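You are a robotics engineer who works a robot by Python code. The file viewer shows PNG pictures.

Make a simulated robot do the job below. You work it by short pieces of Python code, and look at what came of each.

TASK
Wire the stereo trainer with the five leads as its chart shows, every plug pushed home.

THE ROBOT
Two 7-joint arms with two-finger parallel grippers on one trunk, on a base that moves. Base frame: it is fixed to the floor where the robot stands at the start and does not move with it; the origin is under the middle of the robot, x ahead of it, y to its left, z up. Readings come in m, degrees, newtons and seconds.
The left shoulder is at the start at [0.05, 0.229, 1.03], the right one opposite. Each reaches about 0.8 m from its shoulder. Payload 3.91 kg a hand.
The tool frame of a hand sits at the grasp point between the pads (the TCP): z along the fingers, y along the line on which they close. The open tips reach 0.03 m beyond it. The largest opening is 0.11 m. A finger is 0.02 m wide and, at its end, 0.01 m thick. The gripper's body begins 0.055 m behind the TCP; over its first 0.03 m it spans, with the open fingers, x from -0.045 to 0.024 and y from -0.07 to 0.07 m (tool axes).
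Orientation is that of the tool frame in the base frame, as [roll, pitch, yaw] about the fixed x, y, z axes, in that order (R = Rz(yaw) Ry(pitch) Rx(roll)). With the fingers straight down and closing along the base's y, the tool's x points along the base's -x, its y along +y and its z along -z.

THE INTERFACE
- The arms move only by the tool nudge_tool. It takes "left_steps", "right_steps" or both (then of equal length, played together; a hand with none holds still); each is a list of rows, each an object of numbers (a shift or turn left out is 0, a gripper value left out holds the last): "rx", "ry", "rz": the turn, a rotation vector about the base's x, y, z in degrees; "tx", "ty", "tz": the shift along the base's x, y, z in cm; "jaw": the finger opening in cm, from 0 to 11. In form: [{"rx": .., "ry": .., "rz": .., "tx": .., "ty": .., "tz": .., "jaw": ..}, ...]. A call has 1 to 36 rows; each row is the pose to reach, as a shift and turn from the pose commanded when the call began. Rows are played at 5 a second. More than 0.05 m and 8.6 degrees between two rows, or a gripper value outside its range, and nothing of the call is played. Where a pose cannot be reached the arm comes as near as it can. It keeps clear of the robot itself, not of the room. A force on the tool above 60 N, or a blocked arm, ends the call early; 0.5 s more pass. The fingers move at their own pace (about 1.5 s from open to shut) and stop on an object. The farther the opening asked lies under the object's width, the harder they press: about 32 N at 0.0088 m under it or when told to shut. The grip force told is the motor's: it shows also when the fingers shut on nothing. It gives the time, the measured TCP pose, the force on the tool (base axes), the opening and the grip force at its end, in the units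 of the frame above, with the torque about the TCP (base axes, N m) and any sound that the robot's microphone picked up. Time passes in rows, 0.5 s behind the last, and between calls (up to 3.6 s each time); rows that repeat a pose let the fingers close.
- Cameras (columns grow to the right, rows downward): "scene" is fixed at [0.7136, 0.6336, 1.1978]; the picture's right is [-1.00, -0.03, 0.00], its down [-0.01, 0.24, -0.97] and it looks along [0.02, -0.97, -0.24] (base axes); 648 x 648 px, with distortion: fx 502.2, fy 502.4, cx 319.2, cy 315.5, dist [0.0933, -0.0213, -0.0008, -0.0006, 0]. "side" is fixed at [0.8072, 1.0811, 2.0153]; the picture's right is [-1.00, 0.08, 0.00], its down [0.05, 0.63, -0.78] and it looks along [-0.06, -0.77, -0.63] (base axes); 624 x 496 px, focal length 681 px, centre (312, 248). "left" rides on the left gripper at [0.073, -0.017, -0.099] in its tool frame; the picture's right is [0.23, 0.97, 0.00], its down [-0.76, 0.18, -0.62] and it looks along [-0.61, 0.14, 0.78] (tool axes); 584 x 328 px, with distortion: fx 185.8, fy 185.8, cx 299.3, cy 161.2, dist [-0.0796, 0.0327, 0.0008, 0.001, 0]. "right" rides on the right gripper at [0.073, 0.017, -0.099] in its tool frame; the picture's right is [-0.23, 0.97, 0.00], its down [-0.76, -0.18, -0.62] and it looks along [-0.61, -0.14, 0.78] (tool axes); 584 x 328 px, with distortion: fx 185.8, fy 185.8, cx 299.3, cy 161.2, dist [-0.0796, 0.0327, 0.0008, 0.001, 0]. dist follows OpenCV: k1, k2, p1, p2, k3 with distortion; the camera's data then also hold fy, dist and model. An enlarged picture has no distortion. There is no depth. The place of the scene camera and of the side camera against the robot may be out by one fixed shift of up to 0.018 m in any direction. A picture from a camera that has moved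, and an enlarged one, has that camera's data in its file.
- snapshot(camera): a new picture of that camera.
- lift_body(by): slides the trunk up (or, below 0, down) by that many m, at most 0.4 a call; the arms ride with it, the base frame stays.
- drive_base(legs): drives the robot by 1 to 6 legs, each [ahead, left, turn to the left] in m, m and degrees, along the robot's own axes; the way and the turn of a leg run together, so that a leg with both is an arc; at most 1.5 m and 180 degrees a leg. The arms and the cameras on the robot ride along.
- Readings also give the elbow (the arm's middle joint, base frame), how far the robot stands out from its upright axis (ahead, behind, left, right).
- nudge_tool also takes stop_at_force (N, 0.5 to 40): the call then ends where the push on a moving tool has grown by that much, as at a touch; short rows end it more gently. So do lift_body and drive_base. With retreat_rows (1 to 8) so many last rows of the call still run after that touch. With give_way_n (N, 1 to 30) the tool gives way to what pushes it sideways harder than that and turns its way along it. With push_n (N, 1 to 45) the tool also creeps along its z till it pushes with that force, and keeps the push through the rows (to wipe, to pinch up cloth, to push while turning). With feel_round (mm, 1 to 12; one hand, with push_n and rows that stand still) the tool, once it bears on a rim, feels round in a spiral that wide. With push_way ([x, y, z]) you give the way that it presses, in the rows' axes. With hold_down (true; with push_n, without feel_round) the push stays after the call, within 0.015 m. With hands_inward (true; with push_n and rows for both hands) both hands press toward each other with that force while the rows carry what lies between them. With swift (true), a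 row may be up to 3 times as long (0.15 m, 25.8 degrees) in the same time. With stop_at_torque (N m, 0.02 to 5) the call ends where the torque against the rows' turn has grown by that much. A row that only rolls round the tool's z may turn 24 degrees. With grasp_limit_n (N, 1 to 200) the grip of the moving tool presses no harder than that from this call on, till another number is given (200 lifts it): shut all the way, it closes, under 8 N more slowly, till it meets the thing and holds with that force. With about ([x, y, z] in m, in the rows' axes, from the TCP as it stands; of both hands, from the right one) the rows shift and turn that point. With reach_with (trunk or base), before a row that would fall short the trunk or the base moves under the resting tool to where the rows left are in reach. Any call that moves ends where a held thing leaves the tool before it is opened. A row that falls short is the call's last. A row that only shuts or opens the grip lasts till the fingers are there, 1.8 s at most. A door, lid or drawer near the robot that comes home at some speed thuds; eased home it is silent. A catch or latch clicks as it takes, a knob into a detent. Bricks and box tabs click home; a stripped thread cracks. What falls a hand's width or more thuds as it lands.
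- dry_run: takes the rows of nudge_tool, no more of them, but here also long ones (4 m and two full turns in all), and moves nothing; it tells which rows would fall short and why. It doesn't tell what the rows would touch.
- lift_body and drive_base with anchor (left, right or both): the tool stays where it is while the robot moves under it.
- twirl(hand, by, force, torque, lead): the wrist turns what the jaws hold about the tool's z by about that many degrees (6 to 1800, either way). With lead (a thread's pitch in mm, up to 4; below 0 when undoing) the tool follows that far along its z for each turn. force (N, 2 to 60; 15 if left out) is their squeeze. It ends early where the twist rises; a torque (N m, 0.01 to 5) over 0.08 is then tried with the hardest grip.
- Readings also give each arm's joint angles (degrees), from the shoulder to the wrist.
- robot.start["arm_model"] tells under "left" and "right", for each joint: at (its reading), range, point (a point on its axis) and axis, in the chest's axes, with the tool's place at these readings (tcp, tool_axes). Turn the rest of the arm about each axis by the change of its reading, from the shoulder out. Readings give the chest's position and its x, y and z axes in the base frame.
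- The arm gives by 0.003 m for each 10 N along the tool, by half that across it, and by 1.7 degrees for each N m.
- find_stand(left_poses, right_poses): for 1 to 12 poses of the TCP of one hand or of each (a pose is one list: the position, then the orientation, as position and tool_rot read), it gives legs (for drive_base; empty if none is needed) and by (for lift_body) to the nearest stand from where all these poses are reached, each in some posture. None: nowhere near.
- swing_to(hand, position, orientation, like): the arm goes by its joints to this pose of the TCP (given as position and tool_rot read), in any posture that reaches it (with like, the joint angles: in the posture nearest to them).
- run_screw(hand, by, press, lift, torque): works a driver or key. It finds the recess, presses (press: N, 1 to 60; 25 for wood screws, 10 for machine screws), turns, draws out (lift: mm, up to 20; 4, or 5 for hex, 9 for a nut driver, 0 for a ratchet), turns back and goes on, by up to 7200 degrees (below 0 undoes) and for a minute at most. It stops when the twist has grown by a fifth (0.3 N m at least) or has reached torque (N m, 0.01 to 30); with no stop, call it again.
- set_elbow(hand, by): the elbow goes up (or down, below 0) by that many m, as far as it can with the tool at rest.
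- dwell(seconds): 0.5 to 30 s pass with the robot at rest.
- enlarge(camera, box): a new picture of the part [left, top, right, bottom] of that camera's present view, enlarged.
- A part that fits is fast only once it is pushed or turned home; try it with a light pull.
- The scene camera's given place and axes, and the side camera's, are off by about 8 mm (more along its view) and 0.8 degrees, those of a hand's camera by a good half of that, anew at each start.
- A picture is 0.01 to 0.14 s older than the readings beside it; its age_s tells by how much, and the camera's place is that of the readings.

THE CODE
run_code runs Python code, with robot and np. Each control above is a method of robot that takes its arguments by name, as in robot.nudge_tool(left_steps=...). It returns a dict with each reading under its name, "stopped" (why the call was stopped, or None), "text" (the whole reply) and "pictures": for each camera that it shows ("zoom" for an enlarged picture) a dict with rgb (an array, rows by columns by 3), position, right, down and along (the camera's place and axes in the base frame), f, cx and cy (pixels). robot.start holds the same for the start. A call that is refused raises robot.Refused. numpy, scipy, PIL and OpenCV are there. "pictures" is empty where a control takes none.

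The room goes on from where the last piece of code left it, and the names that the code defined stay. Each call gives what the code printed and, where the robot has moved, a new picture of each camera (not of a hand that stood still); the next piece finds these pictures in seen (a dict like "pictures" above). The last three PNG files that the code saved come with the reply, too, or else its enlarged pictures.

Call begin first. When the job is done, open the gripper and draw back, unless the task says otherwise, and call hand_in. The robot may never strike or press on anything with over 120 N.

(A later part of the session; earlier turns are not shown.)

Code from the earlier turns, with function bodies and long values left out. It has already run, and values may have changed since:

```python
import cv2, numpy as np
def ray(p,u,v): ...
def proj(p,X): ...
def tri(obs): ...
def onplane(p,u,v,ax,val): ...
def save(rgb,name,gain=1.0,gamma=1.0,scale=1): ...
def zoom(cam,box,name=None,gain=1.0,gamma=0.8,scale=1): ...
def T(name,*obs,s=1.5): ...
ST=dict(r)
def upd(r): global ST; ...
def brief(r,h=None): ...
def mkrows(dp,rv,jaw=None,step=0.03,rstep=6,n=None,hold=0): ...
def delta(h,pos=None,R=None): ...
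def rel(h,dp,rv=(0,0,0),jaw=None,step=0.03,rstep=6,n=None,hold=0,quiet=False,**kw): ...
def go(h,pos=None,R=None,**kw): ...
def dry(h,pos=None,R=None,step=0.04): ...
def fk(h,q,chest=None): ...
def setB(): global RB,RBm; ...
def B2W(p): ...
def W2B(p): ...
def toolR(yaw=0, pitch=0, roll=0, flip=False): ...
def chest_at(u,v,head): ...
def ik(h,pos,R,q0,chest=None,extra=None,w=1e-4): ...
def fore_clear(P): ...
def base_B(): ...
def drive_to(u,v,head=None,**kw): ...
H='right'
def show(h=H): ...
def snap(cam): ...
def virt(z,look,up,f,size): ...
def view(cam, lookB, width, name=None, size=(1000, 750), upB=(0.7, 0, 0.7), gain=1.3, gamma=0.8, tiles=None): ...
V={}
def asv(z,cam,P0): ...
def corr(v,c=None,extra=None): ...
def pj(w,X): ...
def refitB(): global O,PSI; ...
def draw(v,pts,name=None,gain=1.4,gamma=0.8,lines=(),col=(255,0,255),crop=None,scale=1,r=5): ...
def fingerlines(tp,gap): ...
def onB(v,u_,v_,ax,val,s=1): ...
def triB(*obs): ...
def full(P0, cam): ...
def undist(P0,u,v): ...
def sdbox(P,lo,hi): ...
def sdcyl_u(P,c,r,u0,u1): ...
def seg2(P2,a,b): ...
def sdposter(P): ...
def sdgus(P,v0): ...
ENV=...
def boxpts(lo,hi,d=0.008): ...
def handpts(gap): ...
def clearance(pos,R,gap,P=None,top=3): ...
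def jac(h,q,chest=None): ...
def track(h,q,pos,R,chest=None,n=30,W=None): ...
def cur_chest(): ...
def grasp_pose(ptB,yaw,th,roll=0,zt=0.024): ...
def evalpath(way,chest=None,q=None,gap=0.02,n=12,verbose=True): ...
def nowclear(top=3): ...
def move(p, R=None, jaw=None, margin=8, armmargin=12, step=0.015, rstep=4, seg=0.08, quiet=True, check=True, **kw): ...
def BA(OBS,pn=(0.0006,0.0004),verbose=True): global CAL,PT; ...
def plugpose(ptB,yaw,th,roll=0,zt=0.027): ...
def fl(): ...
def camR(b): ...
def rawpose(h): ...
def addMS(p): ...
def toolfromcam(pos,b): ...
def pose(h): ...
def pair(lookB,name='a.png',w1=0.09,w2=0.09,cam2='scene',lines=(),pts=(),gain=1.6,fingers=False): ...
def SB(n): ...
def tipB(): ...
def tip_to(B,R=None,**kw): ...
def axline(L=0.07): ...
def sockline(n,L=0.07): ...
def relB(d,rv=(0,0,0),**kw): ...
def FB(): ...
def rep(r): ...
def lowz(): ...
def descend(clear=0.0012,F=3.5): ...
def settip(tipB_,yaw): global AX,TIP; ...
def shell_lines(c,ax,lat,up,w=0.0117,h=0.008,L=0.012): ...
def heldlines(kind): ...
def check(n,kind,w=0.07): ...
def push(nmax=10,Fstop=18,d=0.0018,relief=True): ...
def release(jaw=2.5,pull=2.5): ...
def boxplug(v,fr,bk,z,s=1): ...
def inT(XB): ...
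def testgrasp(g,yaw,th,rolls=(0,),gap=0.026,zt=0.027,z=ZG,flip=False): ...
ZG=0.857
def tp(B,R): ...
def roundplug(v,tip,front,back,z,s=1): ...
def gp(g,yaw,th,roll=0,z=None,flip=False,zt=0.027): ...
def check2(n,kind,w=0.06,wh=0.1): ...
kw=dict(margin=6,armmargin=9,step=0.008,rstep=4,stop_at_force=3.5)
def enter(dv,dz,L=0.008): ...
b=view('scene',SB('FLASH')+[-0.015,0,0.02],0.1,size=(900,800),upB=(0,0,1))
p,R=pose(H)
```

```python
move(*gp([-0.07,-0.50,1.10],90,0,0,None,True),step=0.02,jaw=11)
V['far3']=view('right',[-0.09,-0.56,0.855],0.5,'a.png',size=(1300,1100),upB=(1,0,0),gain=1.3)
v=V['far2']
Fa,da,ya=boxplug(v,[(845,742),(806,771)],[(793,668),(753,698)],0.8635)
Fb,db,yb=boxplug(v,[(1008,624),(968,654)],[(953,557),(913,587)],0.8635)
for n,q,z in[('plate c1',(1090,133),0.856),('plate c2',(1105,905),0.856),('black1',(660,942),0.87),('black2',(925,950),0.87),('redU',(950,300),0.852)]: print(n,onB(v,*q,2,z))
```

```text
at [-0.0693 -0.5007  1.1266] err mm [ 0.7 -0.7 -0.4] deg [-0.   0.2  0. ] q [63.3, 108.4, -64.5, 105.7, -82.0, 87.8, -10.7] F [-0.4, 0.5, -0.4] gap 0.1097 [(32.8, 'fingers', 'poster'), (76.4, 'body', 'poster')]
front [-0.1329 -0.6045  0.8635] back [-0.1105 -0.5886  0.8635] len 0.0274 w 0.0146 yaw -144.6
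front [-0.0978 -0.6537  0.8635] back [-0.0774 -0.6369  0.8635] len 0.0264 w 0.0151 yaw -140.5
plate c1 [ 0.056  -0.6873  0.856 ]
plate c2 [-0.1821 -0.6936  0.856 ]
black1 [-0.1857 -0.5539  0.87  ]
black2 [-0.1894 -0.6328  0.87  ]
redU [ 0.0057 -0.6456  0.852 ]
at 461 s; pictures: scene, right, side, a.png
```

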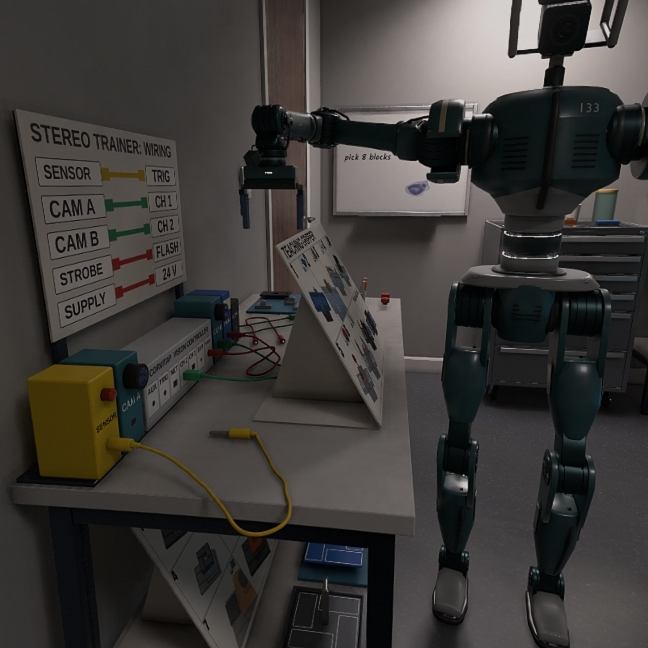

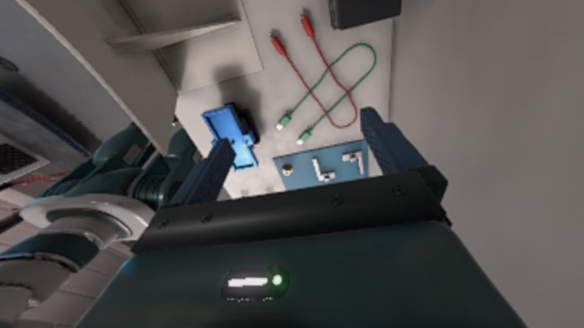

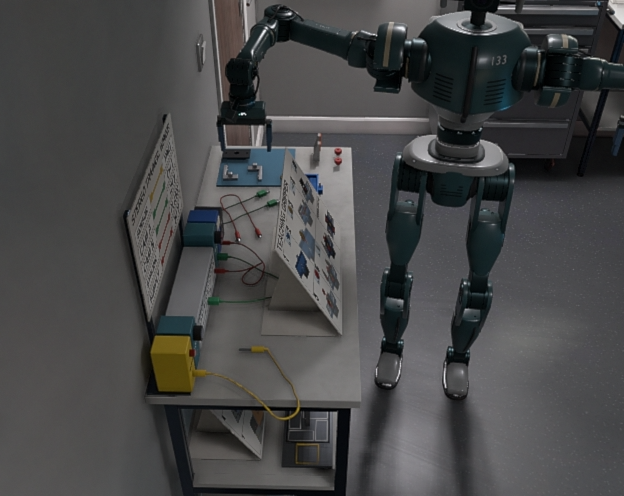

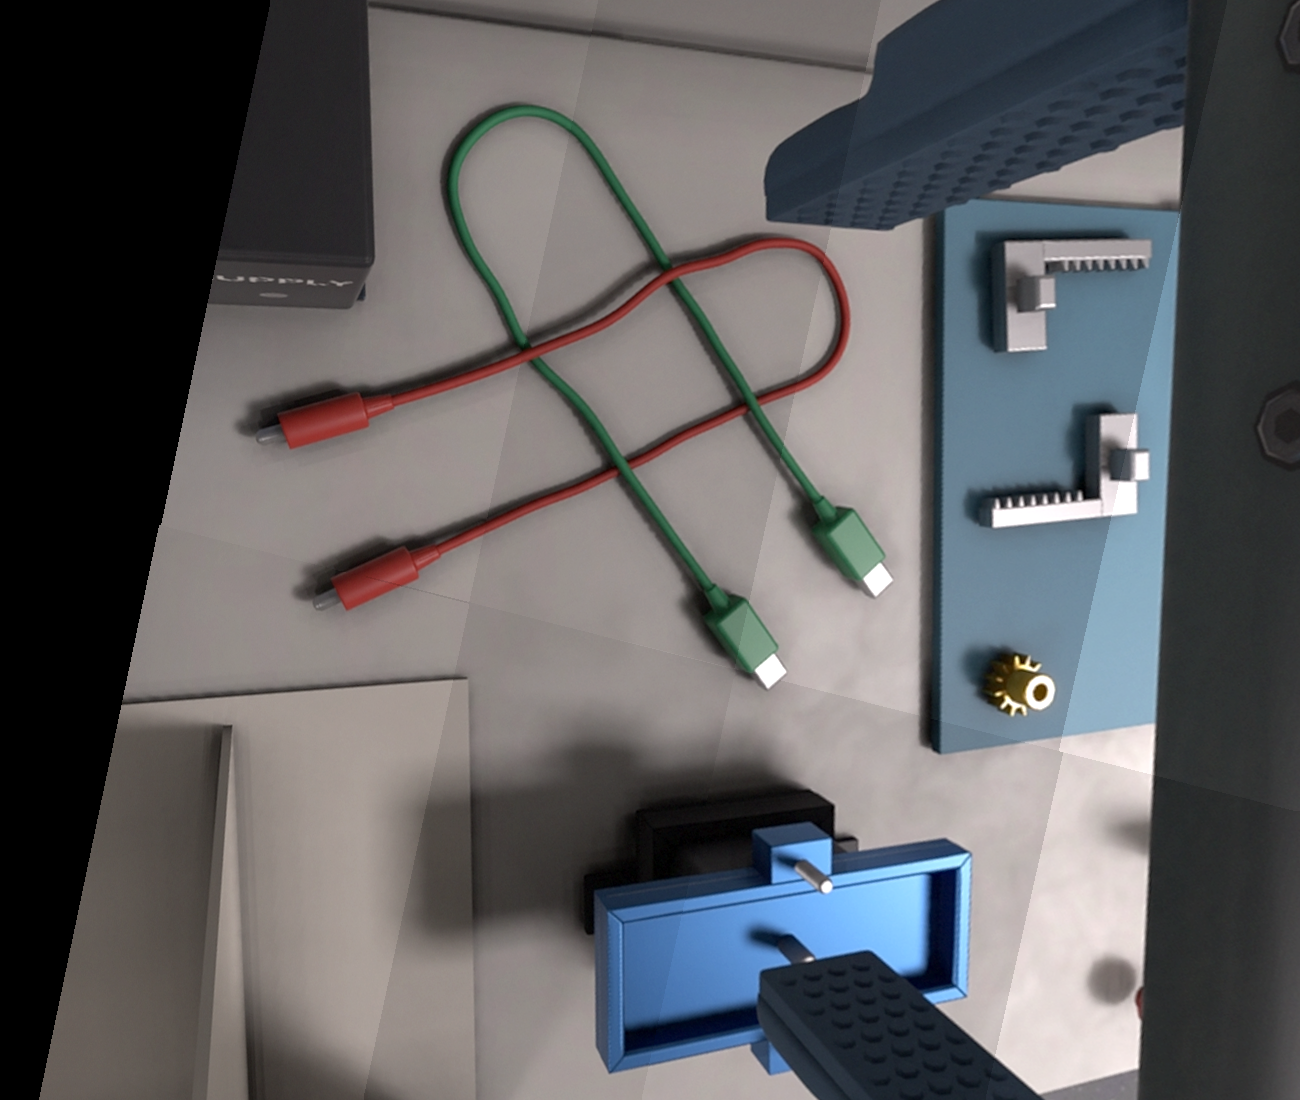

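```python
move(*gp([-0.06,-0.62,1.06],-140,0,0,None,False),step=0.02,jaw=7)
V['far4']=view('right',[-0.17,-0.61,0.87],0.3,'a.png',size=(1100,900),upB=(1,0,0),gain=1.3)
```

```text
at [-0.0573 -0.6214  1.0889] err mm [ 2.7 -1.4  1.9] deg [-0.1 -0.  -0.5] q [64.2, 128.0, -81.2, 112.1, -79.7, 73.4, 24.7] F [0.5, -0.6, 0.0] gap 0.0695 [(65.0, 'camera', 'wall'), (107.6, 'body', 'wall')]
at 464 s; pictures: scene, right, side, a.png
```

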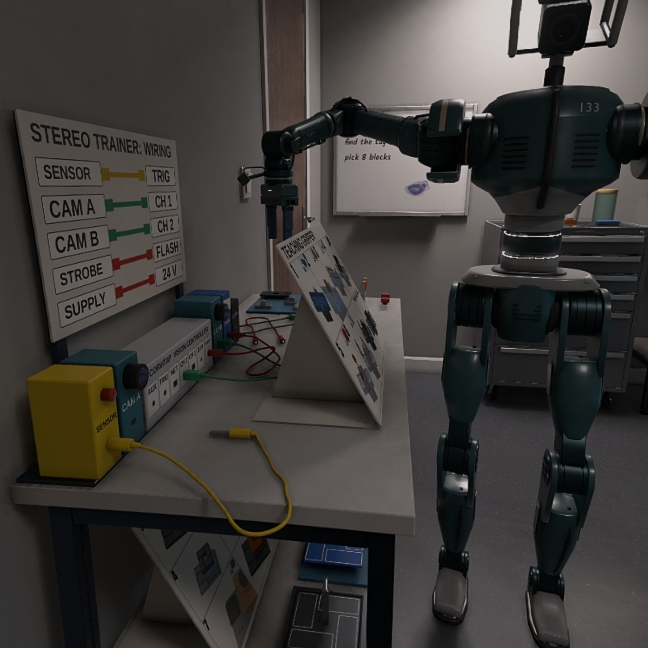

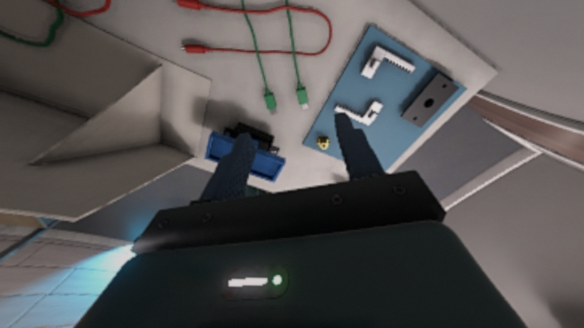

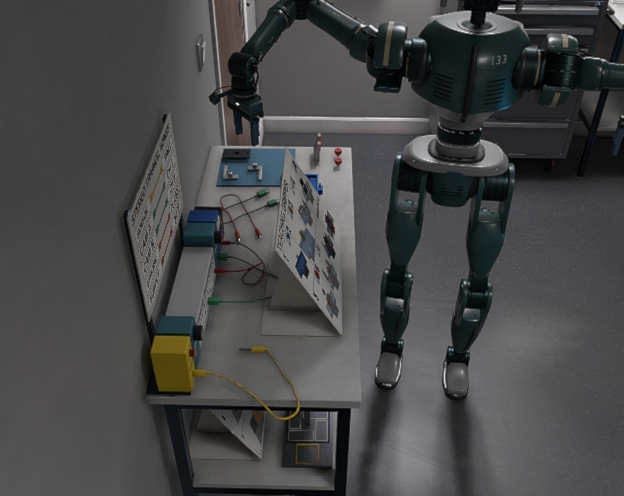

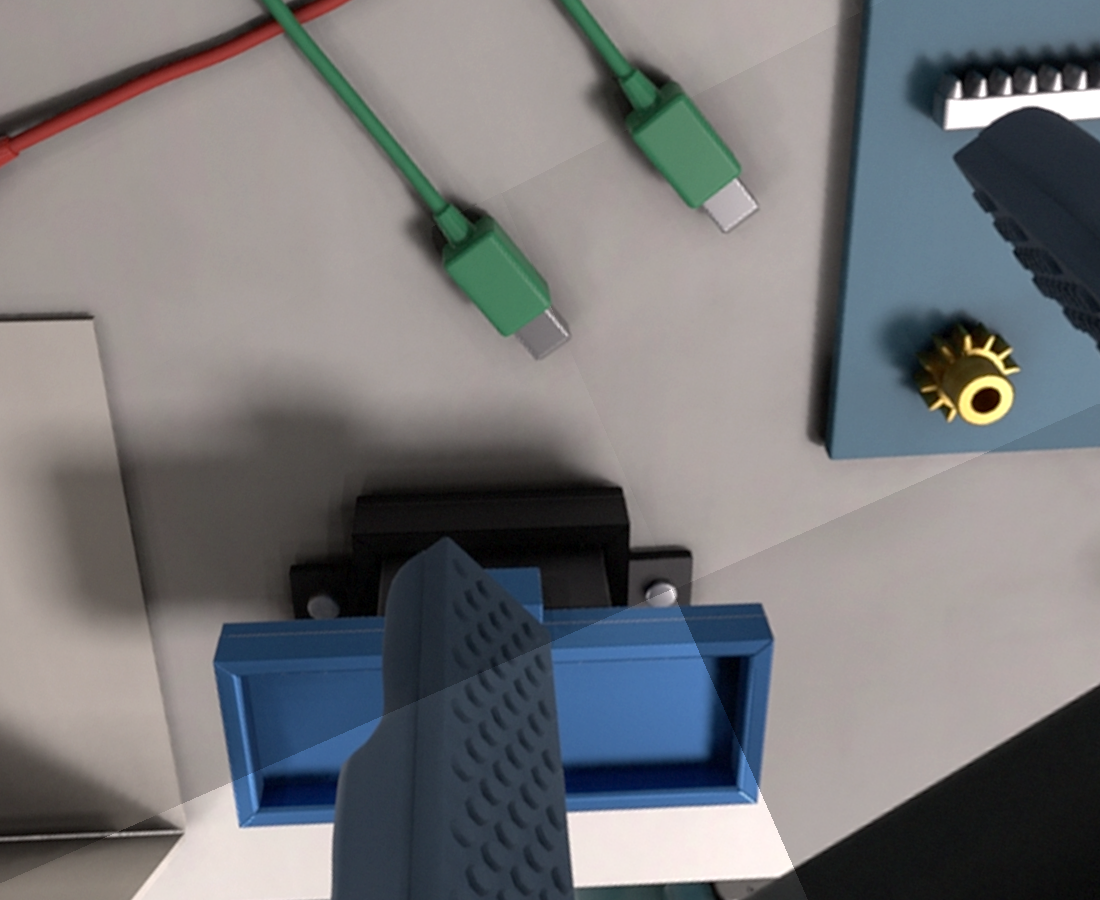

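```python
show(); print(base_B())
print(Fa,da,ya,Fb,db,yb)
print({k:v for k,v in ENV.items()})
```

```text
tcpB [-0.0573 -0.6214  1.0889] elbB [-0.203 -0.87   1.362] wristB [-0.06  -0.619  1.279] poster clear 0.273 chestB [-0.664 -0.684  1.283]
(np.float64(-0.6637294504235288), np.float64(-0.6874968116803925), np.float64(80.4370059602883))
[-0.1329 -0.6045  0.8635] [-0.8154 -0.5789  0.    ] -144.62621249862264 [-0.0978 -0.6537  0.8635] [-0.7711 -0.6367  0.    ] -140.45685360712713
{'sensor': <function <lambda> at 0x7fa6b7bba840>, 'camA': <function <lambda> at 0x7fa6b7bba660>, 'ctrl': <function <lambda> at 0x7fa6b7bba7a0>, 'camB': <function <lambda> at 0x7fa6b7bba020>, 'strobe': <function <lambda> at 0x7fa6b7bba5c0>, 'supply': <function <lambda> at 0x7fa6b7bba8e0>, 'chart': <function <lambda> at 0x7fa6b7bba480>, 'wall': <function <lambda> at 0x7fa6b7bba2a0>, 'poster': <function sdposter at 0x7fa6b7bb8360>, 'gusN': <function <lambda> at 0x7fa6b7bba340>, 'gusF': <function <lambda> at 0x7fa6b7bb9c60>, 'parts': <function <lambda> at 0x7fa6b7bba200>}
at 464 s; pictures: none, as the robot has not moved
```

```python
a=view('right',[-0.08,-0.58,0.855],0.40,'a.png',size=(1200,900),upB=(1,0,0))
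b=view('side',[-0.08,-0.45,0.87],0.8,'b.png',size=(1200,900),upB=(0,-1,0.5))
```

```text
at 464 s; pictures: a.png, b.png
```

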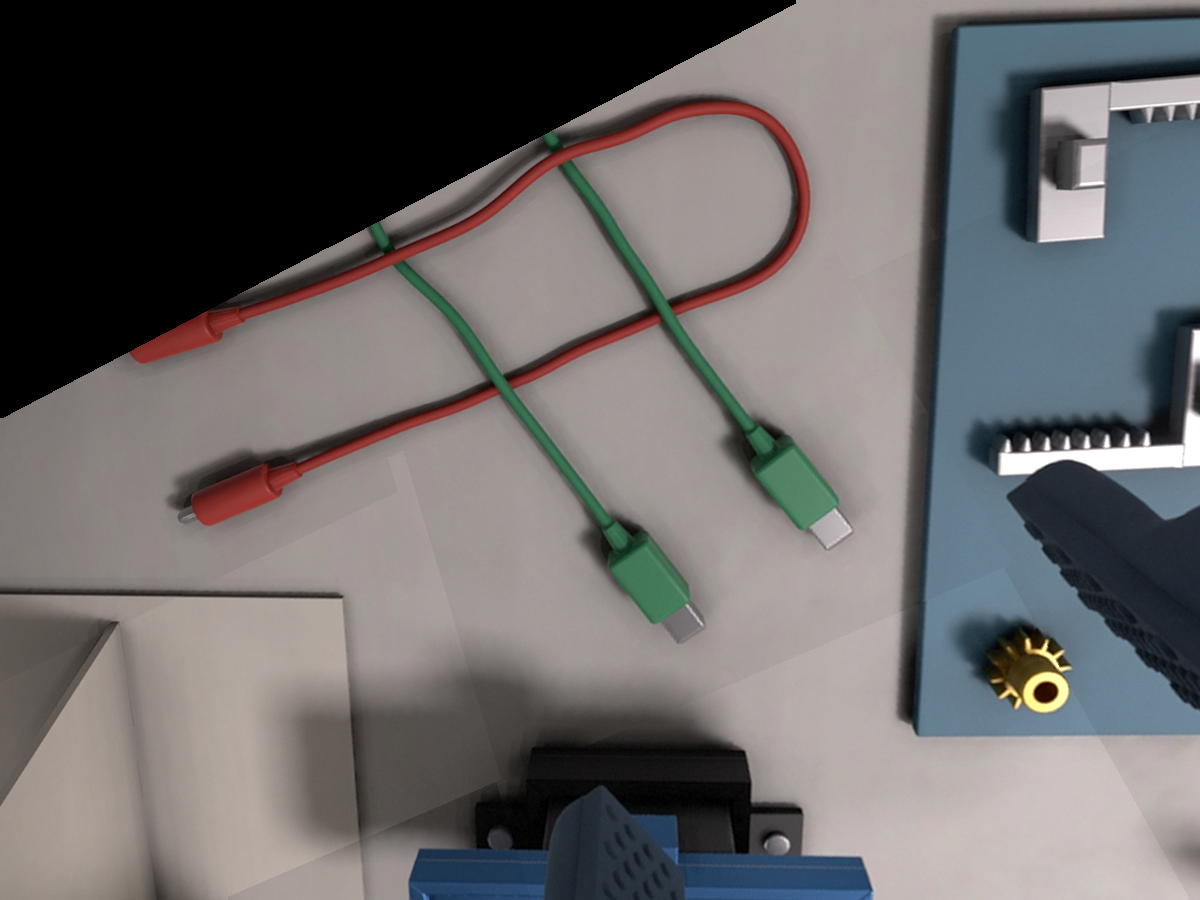

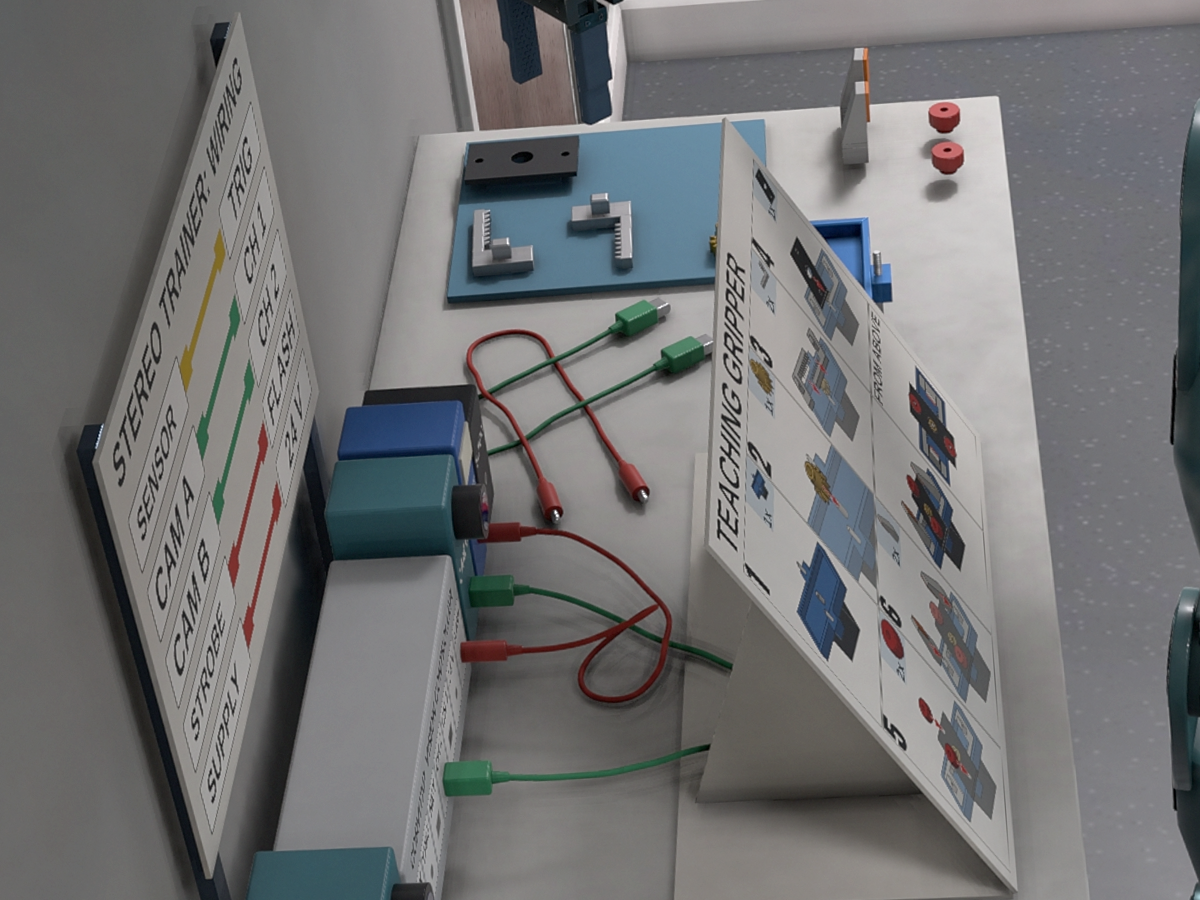

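```python
for z in (0.87,0.90,0.93,0.95):
    print(z,onB(a,417,850,2,z),onB(a,862,857,2,z))
print(W2B(a['position']))
print([k for k in V])
g=Fb-db*0.0175
testgrasp(g,yb,4,rolls=(0,))
c=view('right',[-0.09,-0.645,0.857],0.09,'a.png',size=(900,900),upB=(1,0,0))
```

```text
0.87 [-0.2237 -0.5143  0.87  ] [-0.2233 -0.6753  0.87  ]
0.9 [-0.2015 -0.5215  0.9   ] [-0.2012 -0.6676  0.9   ]
0.93 [-0.1793 -0.5288  0.93  ] [-0.179 -0.66   0.93 ]
0.95 [-0.1645 -0.5337  0.95  ] [-0.1642 -0.6549  0.95  ]
[ 0.0098 -0.5882  1.1878]
['s1', 'hs1', 'hd1', 's2', 's3', 's4', 's5', 'hs5', 'hd5', 's6', 'sc1', 'sd1', 'za', 'zb', 'zc', 'zd', 'ze', 'zf', 'S0', 'D0', 's7', 's8', 'g1', 'far1', 'far2', 'far3', 'far4']
-140.45685360712713 4 0 err 0.000 [  63.  109. -117.  102.  -88.   41.   30.] [(-2.2, 'fingers', 'parts'), (50.0, 'body', 'parts'), (84.7, 'camera', 'wall')]
at 464 s; pictures: a.png
```

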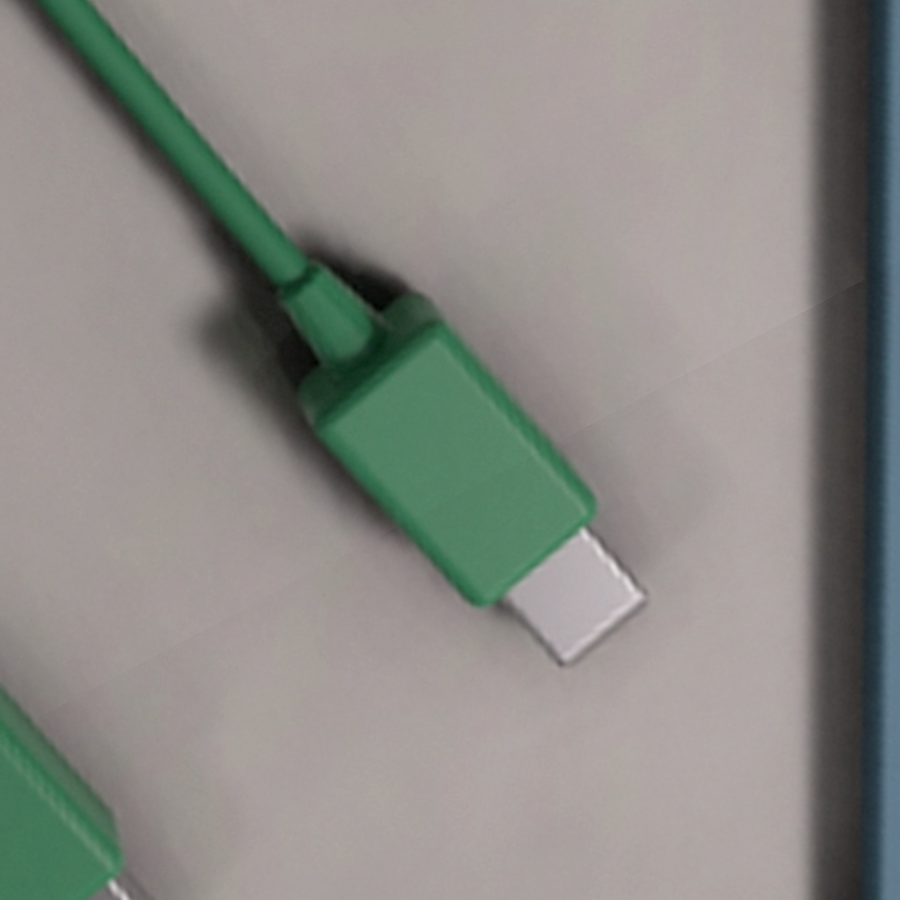

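```python
ENV['parts']=lambda P:np.minimum.reduce([sdbox(P,(-0.21,-0.93,0.85),(0.06,-0.686,0.858)),sdbox(P,(-0.21,-0.93,0.85),(0.06,-0.70,0.89)),sdbox(P,(-0.33,-0.93,0.85),(-0.19,-0.58,0.95)),sdbox(P,(-0.33,-0.68,0.85),(-0.175,-0.515,0.94))])
print(onB(c,868,450,2,0.855))
Fb,db,yb=boxplug(c,[(480,607),(598,513)],[(315,428),(442,325)],0.8635)
g=Fb-db*0.0175
testgrasp(g,yb,4,rolls=(0,))
p,R=gp(g,yb,4,z=ZG)
move(p+[0,0,0.05],R,jaw=2.8)
a=view('right',[g[0],g[1],0.857],0.10,size=(900,900),upB=(1,0,0))
draw(a,[B2W(Fb),B2W(Fb-db*0.027)],'a.png',gain=1.3)
```

```text
[-0.0894 -0.6917  0.855 ]
front [-0.0967 -0.6552  0.8635] back [-0.0766 -0.639   0.8635] len 0.0257 w 0.0153 yaw -141.0
-141.0367467149461 4 0 err 0.000 [  63.  109. -117.  101.  -88.   41.   30.] [(17.1, 'fingers', 'parts'), (36.4, 'body', 'parts'), (83.1, 'camera', 'wall')]
at [-0.0807 -0.6426  0.9317] err mm [ 0.9  0.4 -2.2] deg [-0.2 -0.   0. ] q [63.3, 115.6, -108.7, 107.0, -88.2, 49.4, 29.4] F [-0.2, -0.2, -0.3] gap 0.0287 [(32.8, 'fingers', 'parts'), (62.0, 'body', 'parts')]
at 468 s; pictures: scene, right, side, a.png
```

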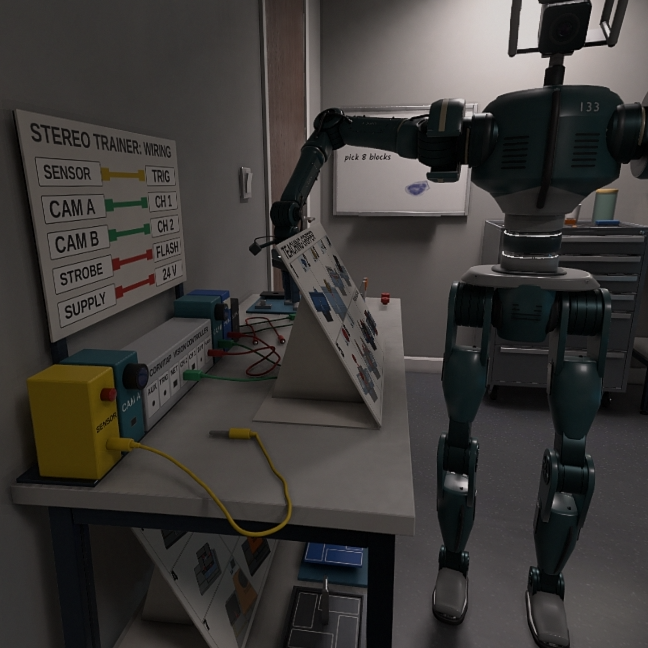

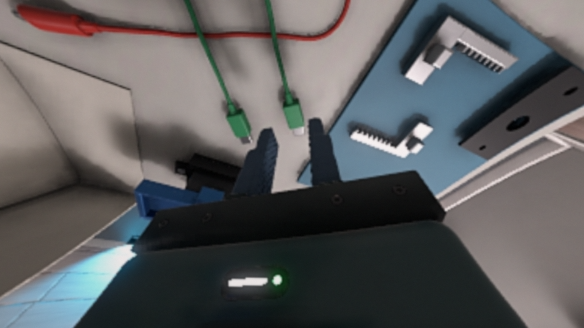

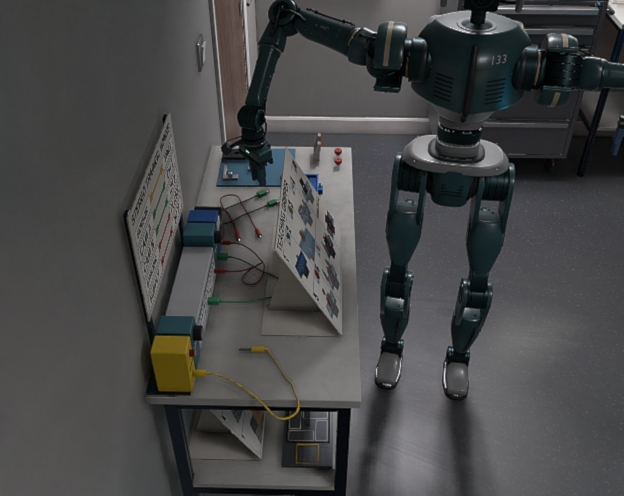

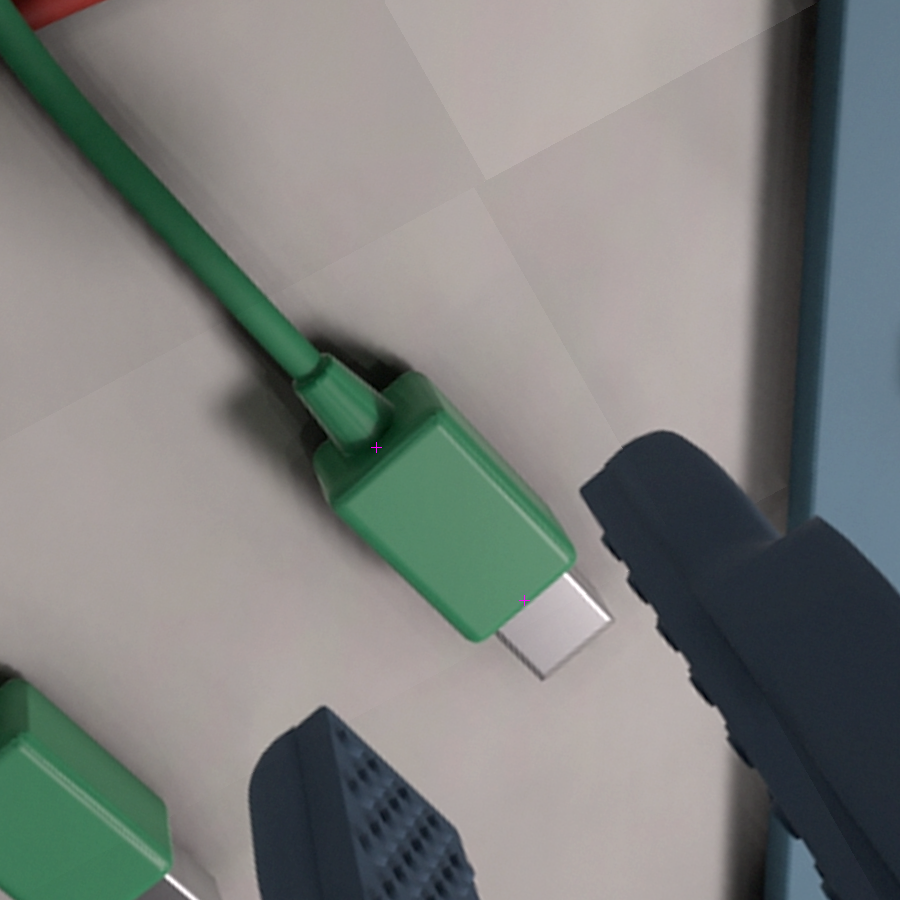

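```python
Fb,db,yb=boxplug(a,[(480,642),(578,560)],[(333,506),(441,411)],0.8635)
g=Fb-db*0.0175
p,R=gp(g,yb,5,z=ZG)
move(p+[0,0,0.012],R,margin=5,step=0.01,stop_at_force=4)
descend()
print('grip point',W2B(pose(H)[0]+pose(H)[1].apply([0,0,0.027])),g)
a=view('right',[g[0],g[1],0.857],0.10,'a.png',size=(900,900),upB=(1,0,0))
```

```text
front [-0.0969 -0.6558  0.8635] back [-0.0772 -0.6394  0.8635] len 0.0257 w 0.0150 yaw -140.3
at [-0.0808 -0.644   0.8979] err mm [ 0.9 -0.8  2. ] deg [ 0.2  0.2 -0.2] q [63.4, 111.0, -114.2, 102.9, -86.9, 44.2, 28.0] F [-0.1, 1.1, -0.7] gap 0.0287 [(18.4, 'fingers', 'parts'), (41.6, 'body', 'parts')]
low 0.8513 F [0.4 0.  0.3] tcp [-0.0808 -0.645   0.8821] [(13.8, 'fingers', 'parts')]
grip point [-0.0827 -0.6464  0.8552] [-0.0835 -0.6447  0.8635]
at 471 s; pictures: scene, right, side, a.png
```

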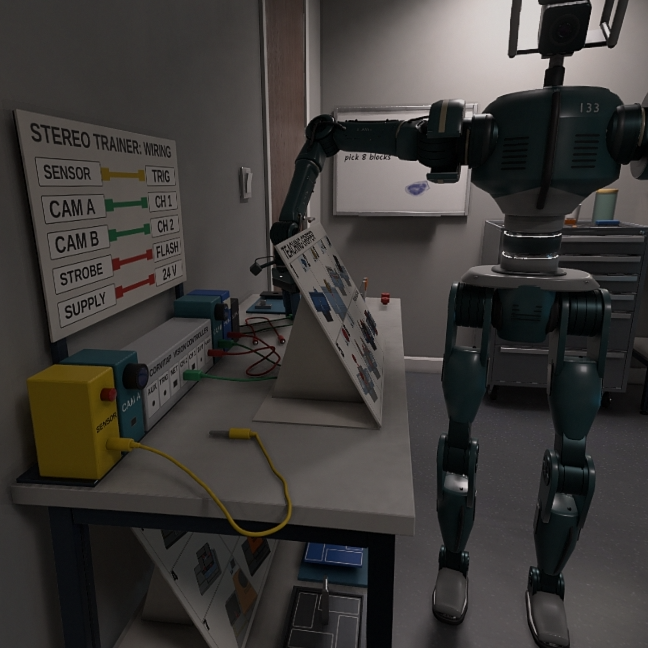

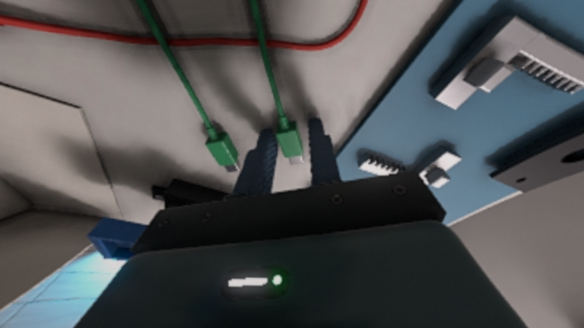

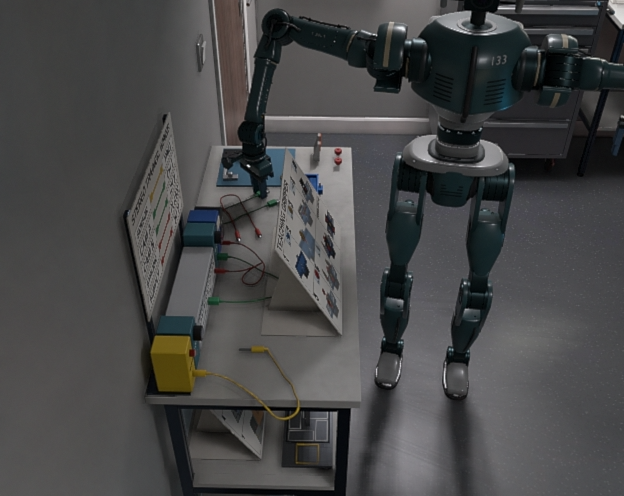

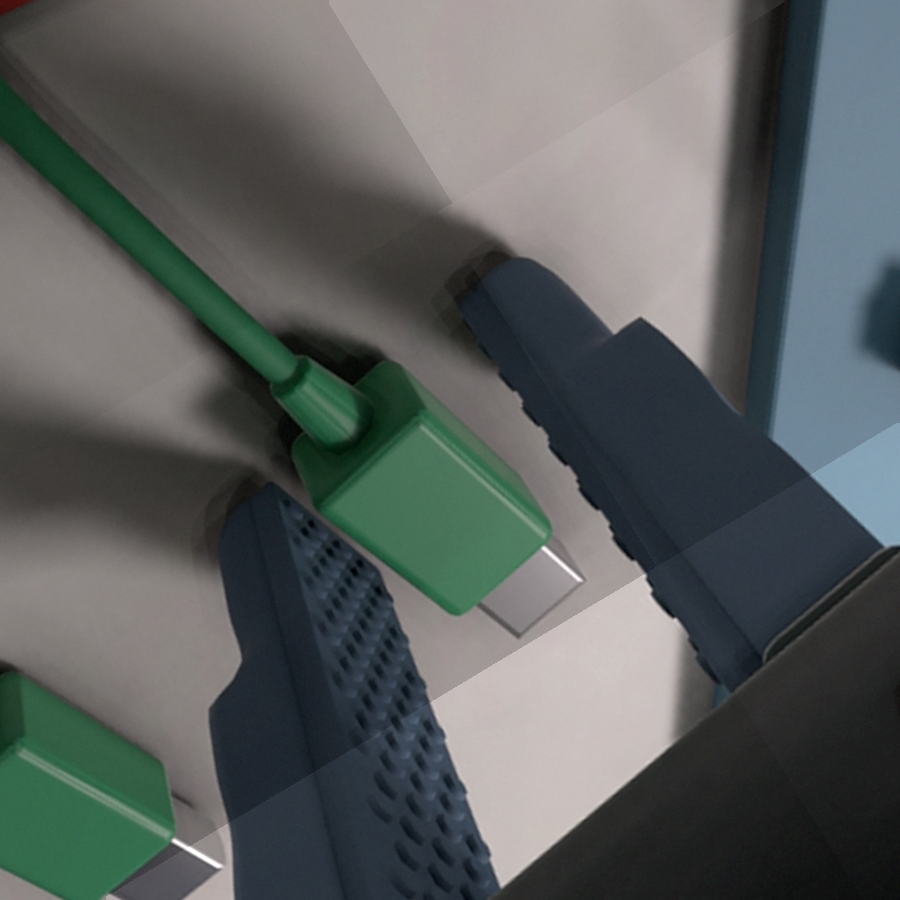

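```python
relB([-0.0010,0.0014,0],n=1,hold=1,quiet=True)
r=rel(H,[0,0,0],jaw=0,n=1,hold=3,quiet=True); print(ST[H+'_finger_gap'],FB(),lowz())
a=view('right',[g[0],g[1],0.857],0.08,'a.png',size=(900,900),upB=(1,0,0))
```

```text
0.0159 [ 0.8 -0.   0.7] 0.8506026956803875
at 473 s; pictures: scene, right, side, a.png
```

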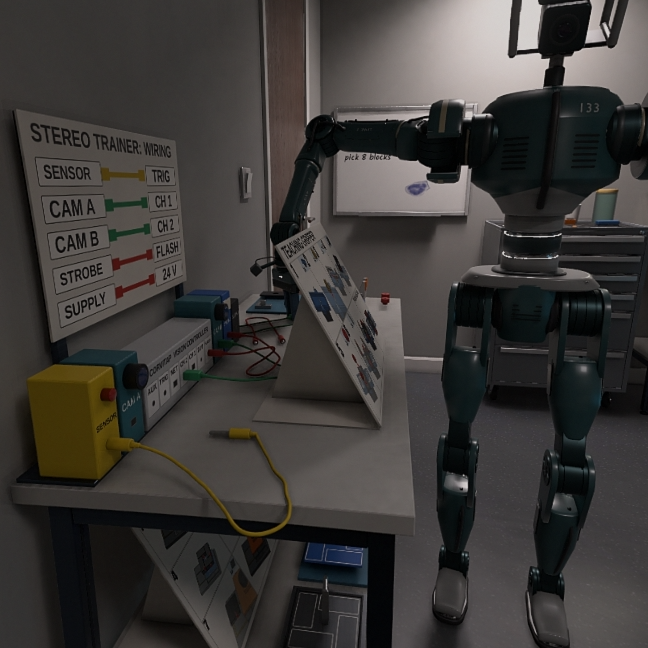

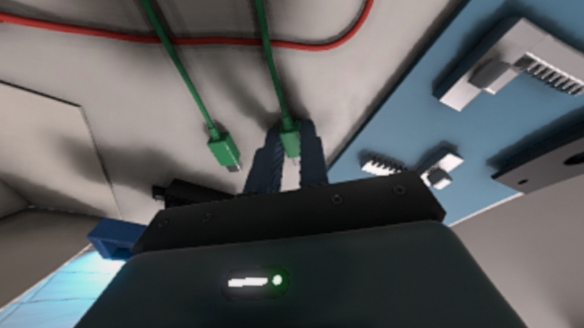

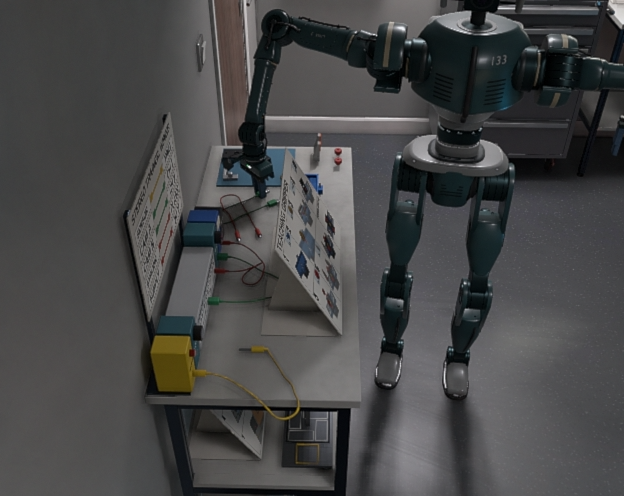

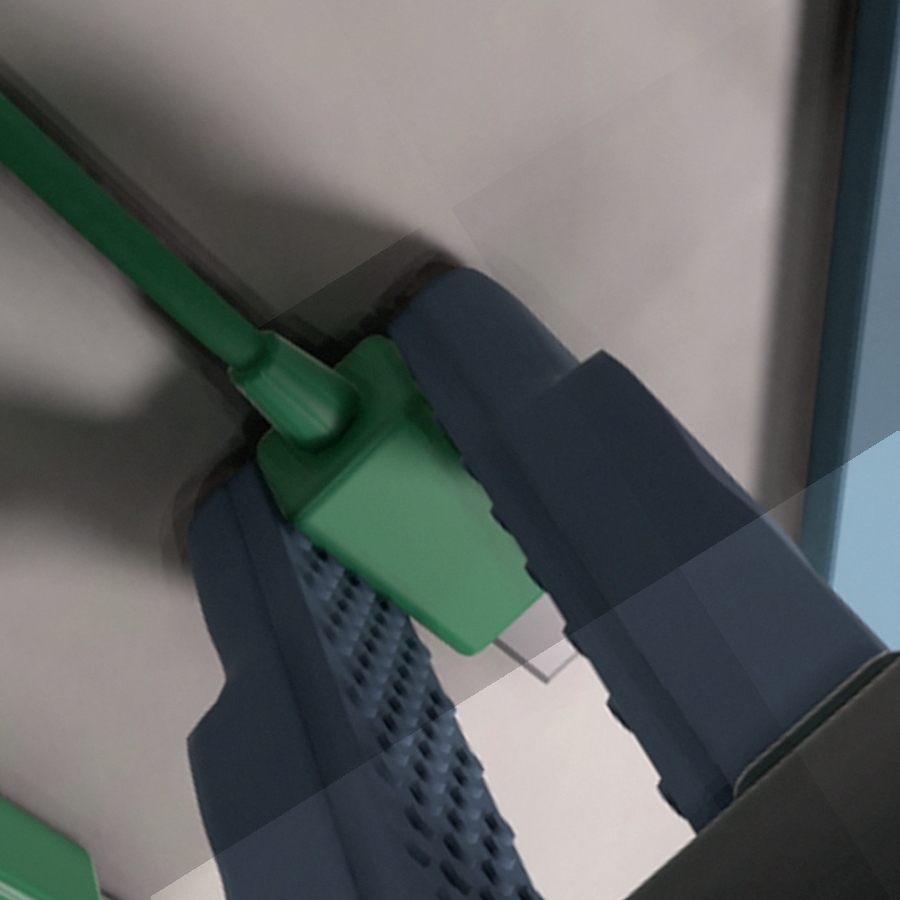

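```python
F1=onB(a,468,657,2,0.8635); print(F1, (F1-Fb)@db, 'tip corner',(onB(a,548,682,2,0.8595)-Fb)@db)
settip([*(Fb+db*0.012)[:2],ZG+0.0005],yb)
p,R=pose(H)
move(p+[0,0,0.02],R,margin=5,step=0.008,stop_at_force=4)
move(p+RBm@[-0.005,0.0,0.14],R,margin=5,step=0.012)
b=view('side',[-0.04,-0.55,0.90],0.45,'b.png',size=(1100,900),upB=(0,-1,0.5))
a=view('right',[-0.03,-0.56,0.855],0.35,'a.png',size=(1100,900),upB=(1,0,0))
```

```text
[-0.1004 -0.6489  0.8635] -0.0017922948755606514 tip corner 0.01142555152973461
TIP [-0.0297  0.0003  0.0265]
pitch in hand 4.812590887600109
at [-0.0837 -0.643   0.904 ] err mm [-1.8 -0.   2.6] deg [-0.1  0.   0. ] q [62.3, 111.6, -112.6, 104.0, -87.1, 44.8, 28.2] F [0.8, 0.2, 0.8] gap 0.0159 [(26.8, 'fingers', 'parts'), (41.8, 'body', 'parts')]
at [-0.087  -0.6442  1.0207] err mm [-0.2 -1.2 -0.7] deg [-0.   0.1  0. ] q [63.7, 126.5, -94.3, 114.4, -82.9, 64.7, 25.3] F [-0.6, -0.4, -1.2] gap 0.0159 [(84.2, 'fingers', 'parts'), (87.6, 'camera', 'wall')]
at 478 s; pictures: scene, right, side, b.png, a.png
```

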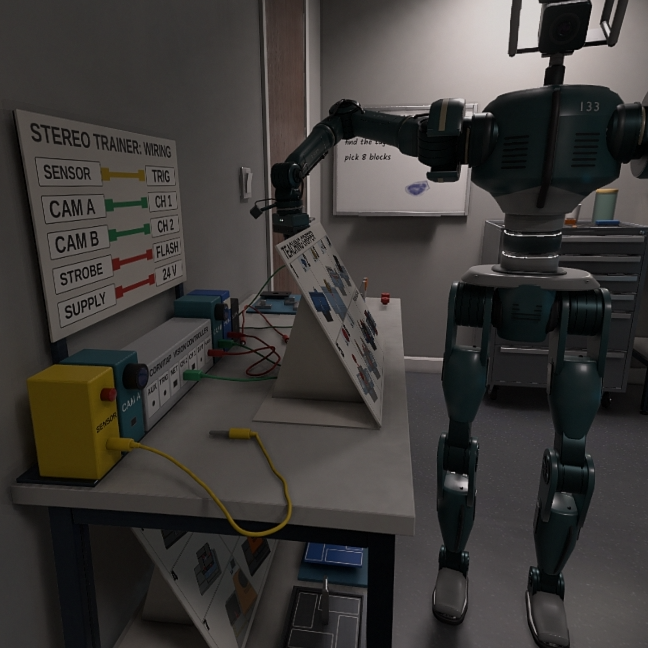

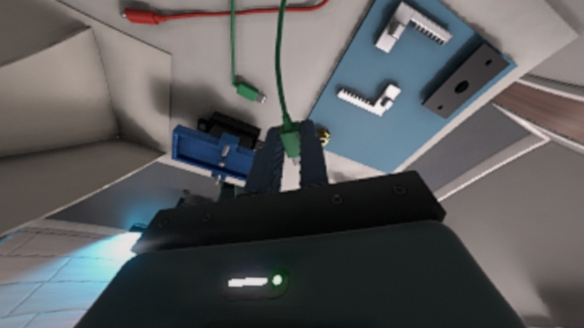

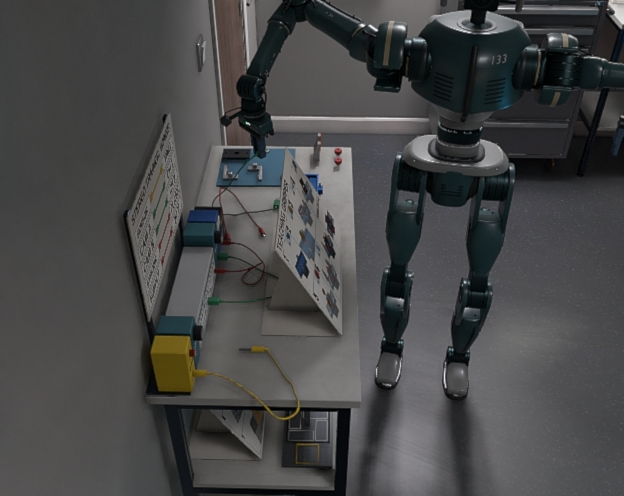

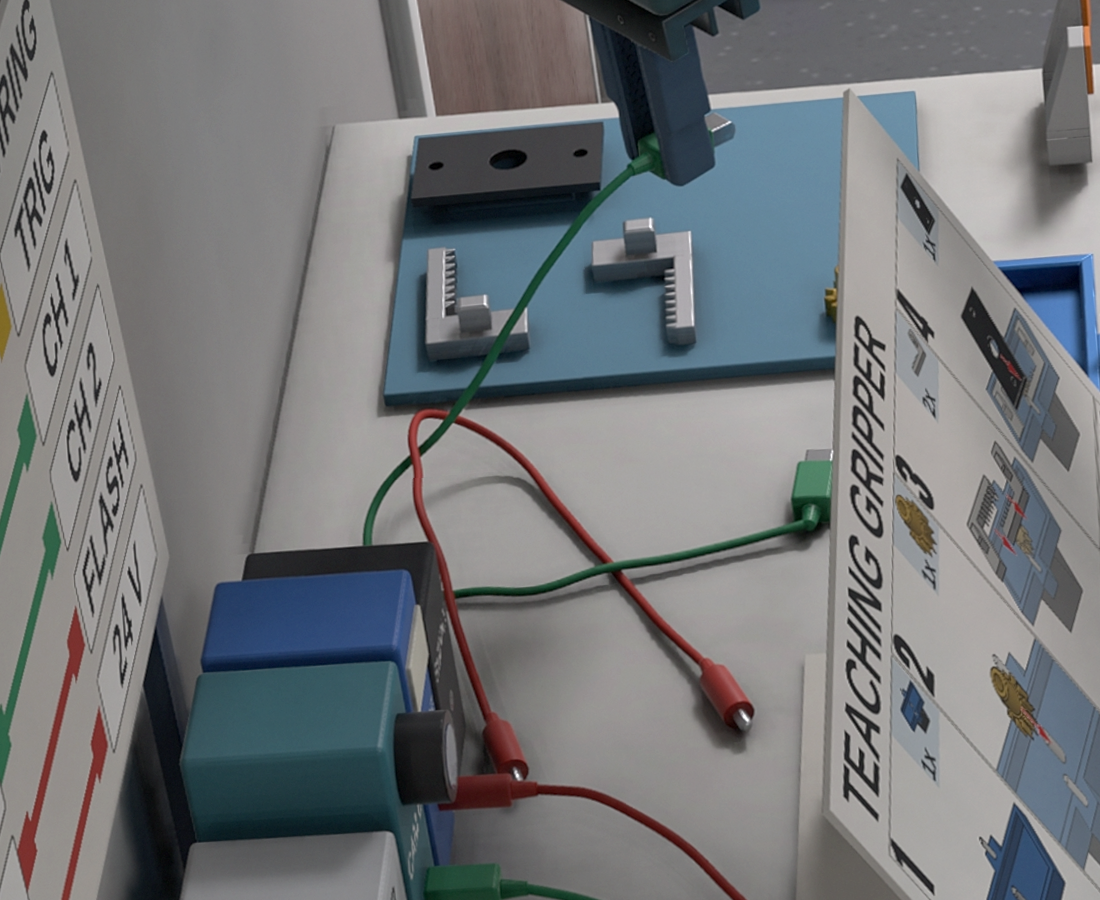

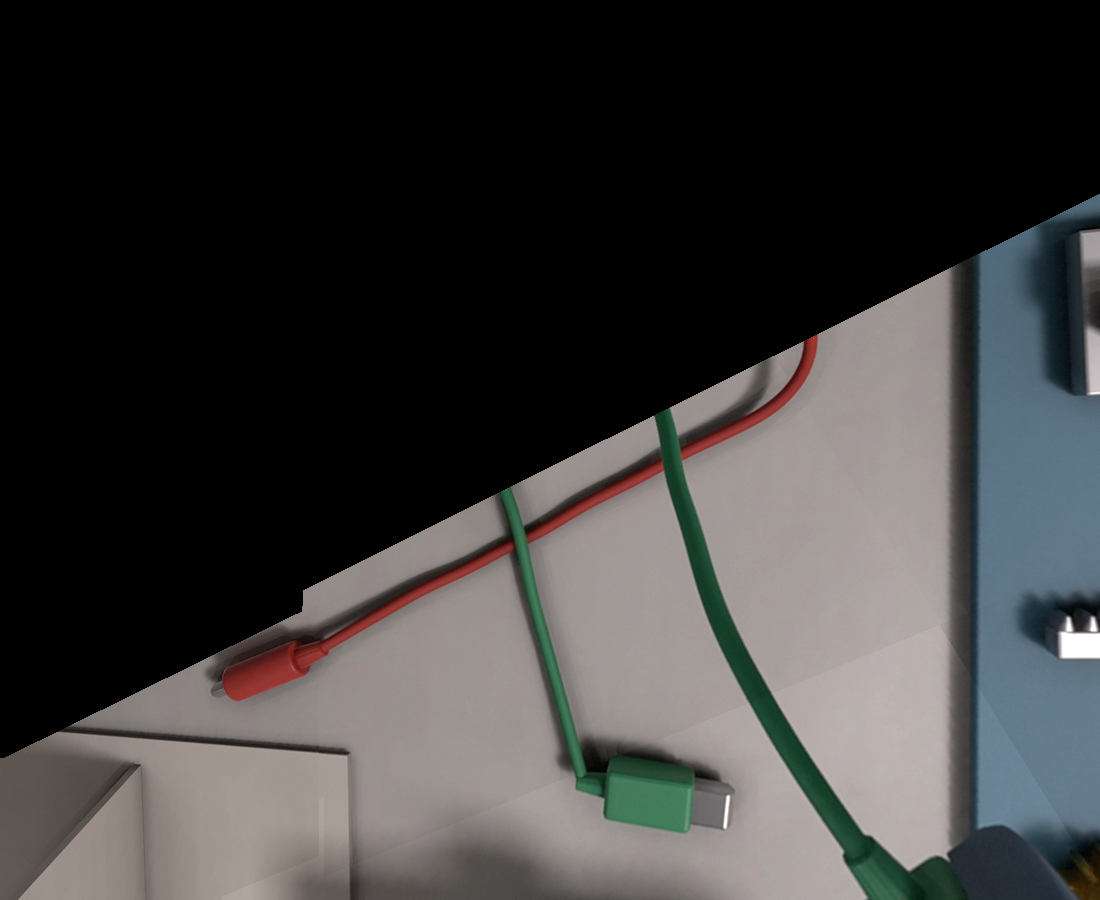

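```python
p,R=pose(H)
move(p+RBm@[-0.02,0.02,0.09],R,margin=5,step=0.01)
b=view('side',[-0.04,-0.55,0.90],0.45,'b.png',size=(1100,900),upB=(0,-1,0.5))
c=view('scene',[-0.04,-0.55,0.95],0.45,'a.png',size=(1000,900),upB=(0,0,1))
```

```text
at [-0.107  -0.6244  1.108 ] err mm [ 0.1 -0.2 -2.7] deg [-0.1 -0.1  0.1] q [63.3, 131.3, -76.8, 120.0, -75.7, 79.2, 28.9] F [-0.5, -0.5, 0.0] gap 0.0158 [(97.3, 'body', 'poster'), (107.7, 'camera', 'wall')]
at 481 s; pictures: scene, right, side, b.png, a.png
```

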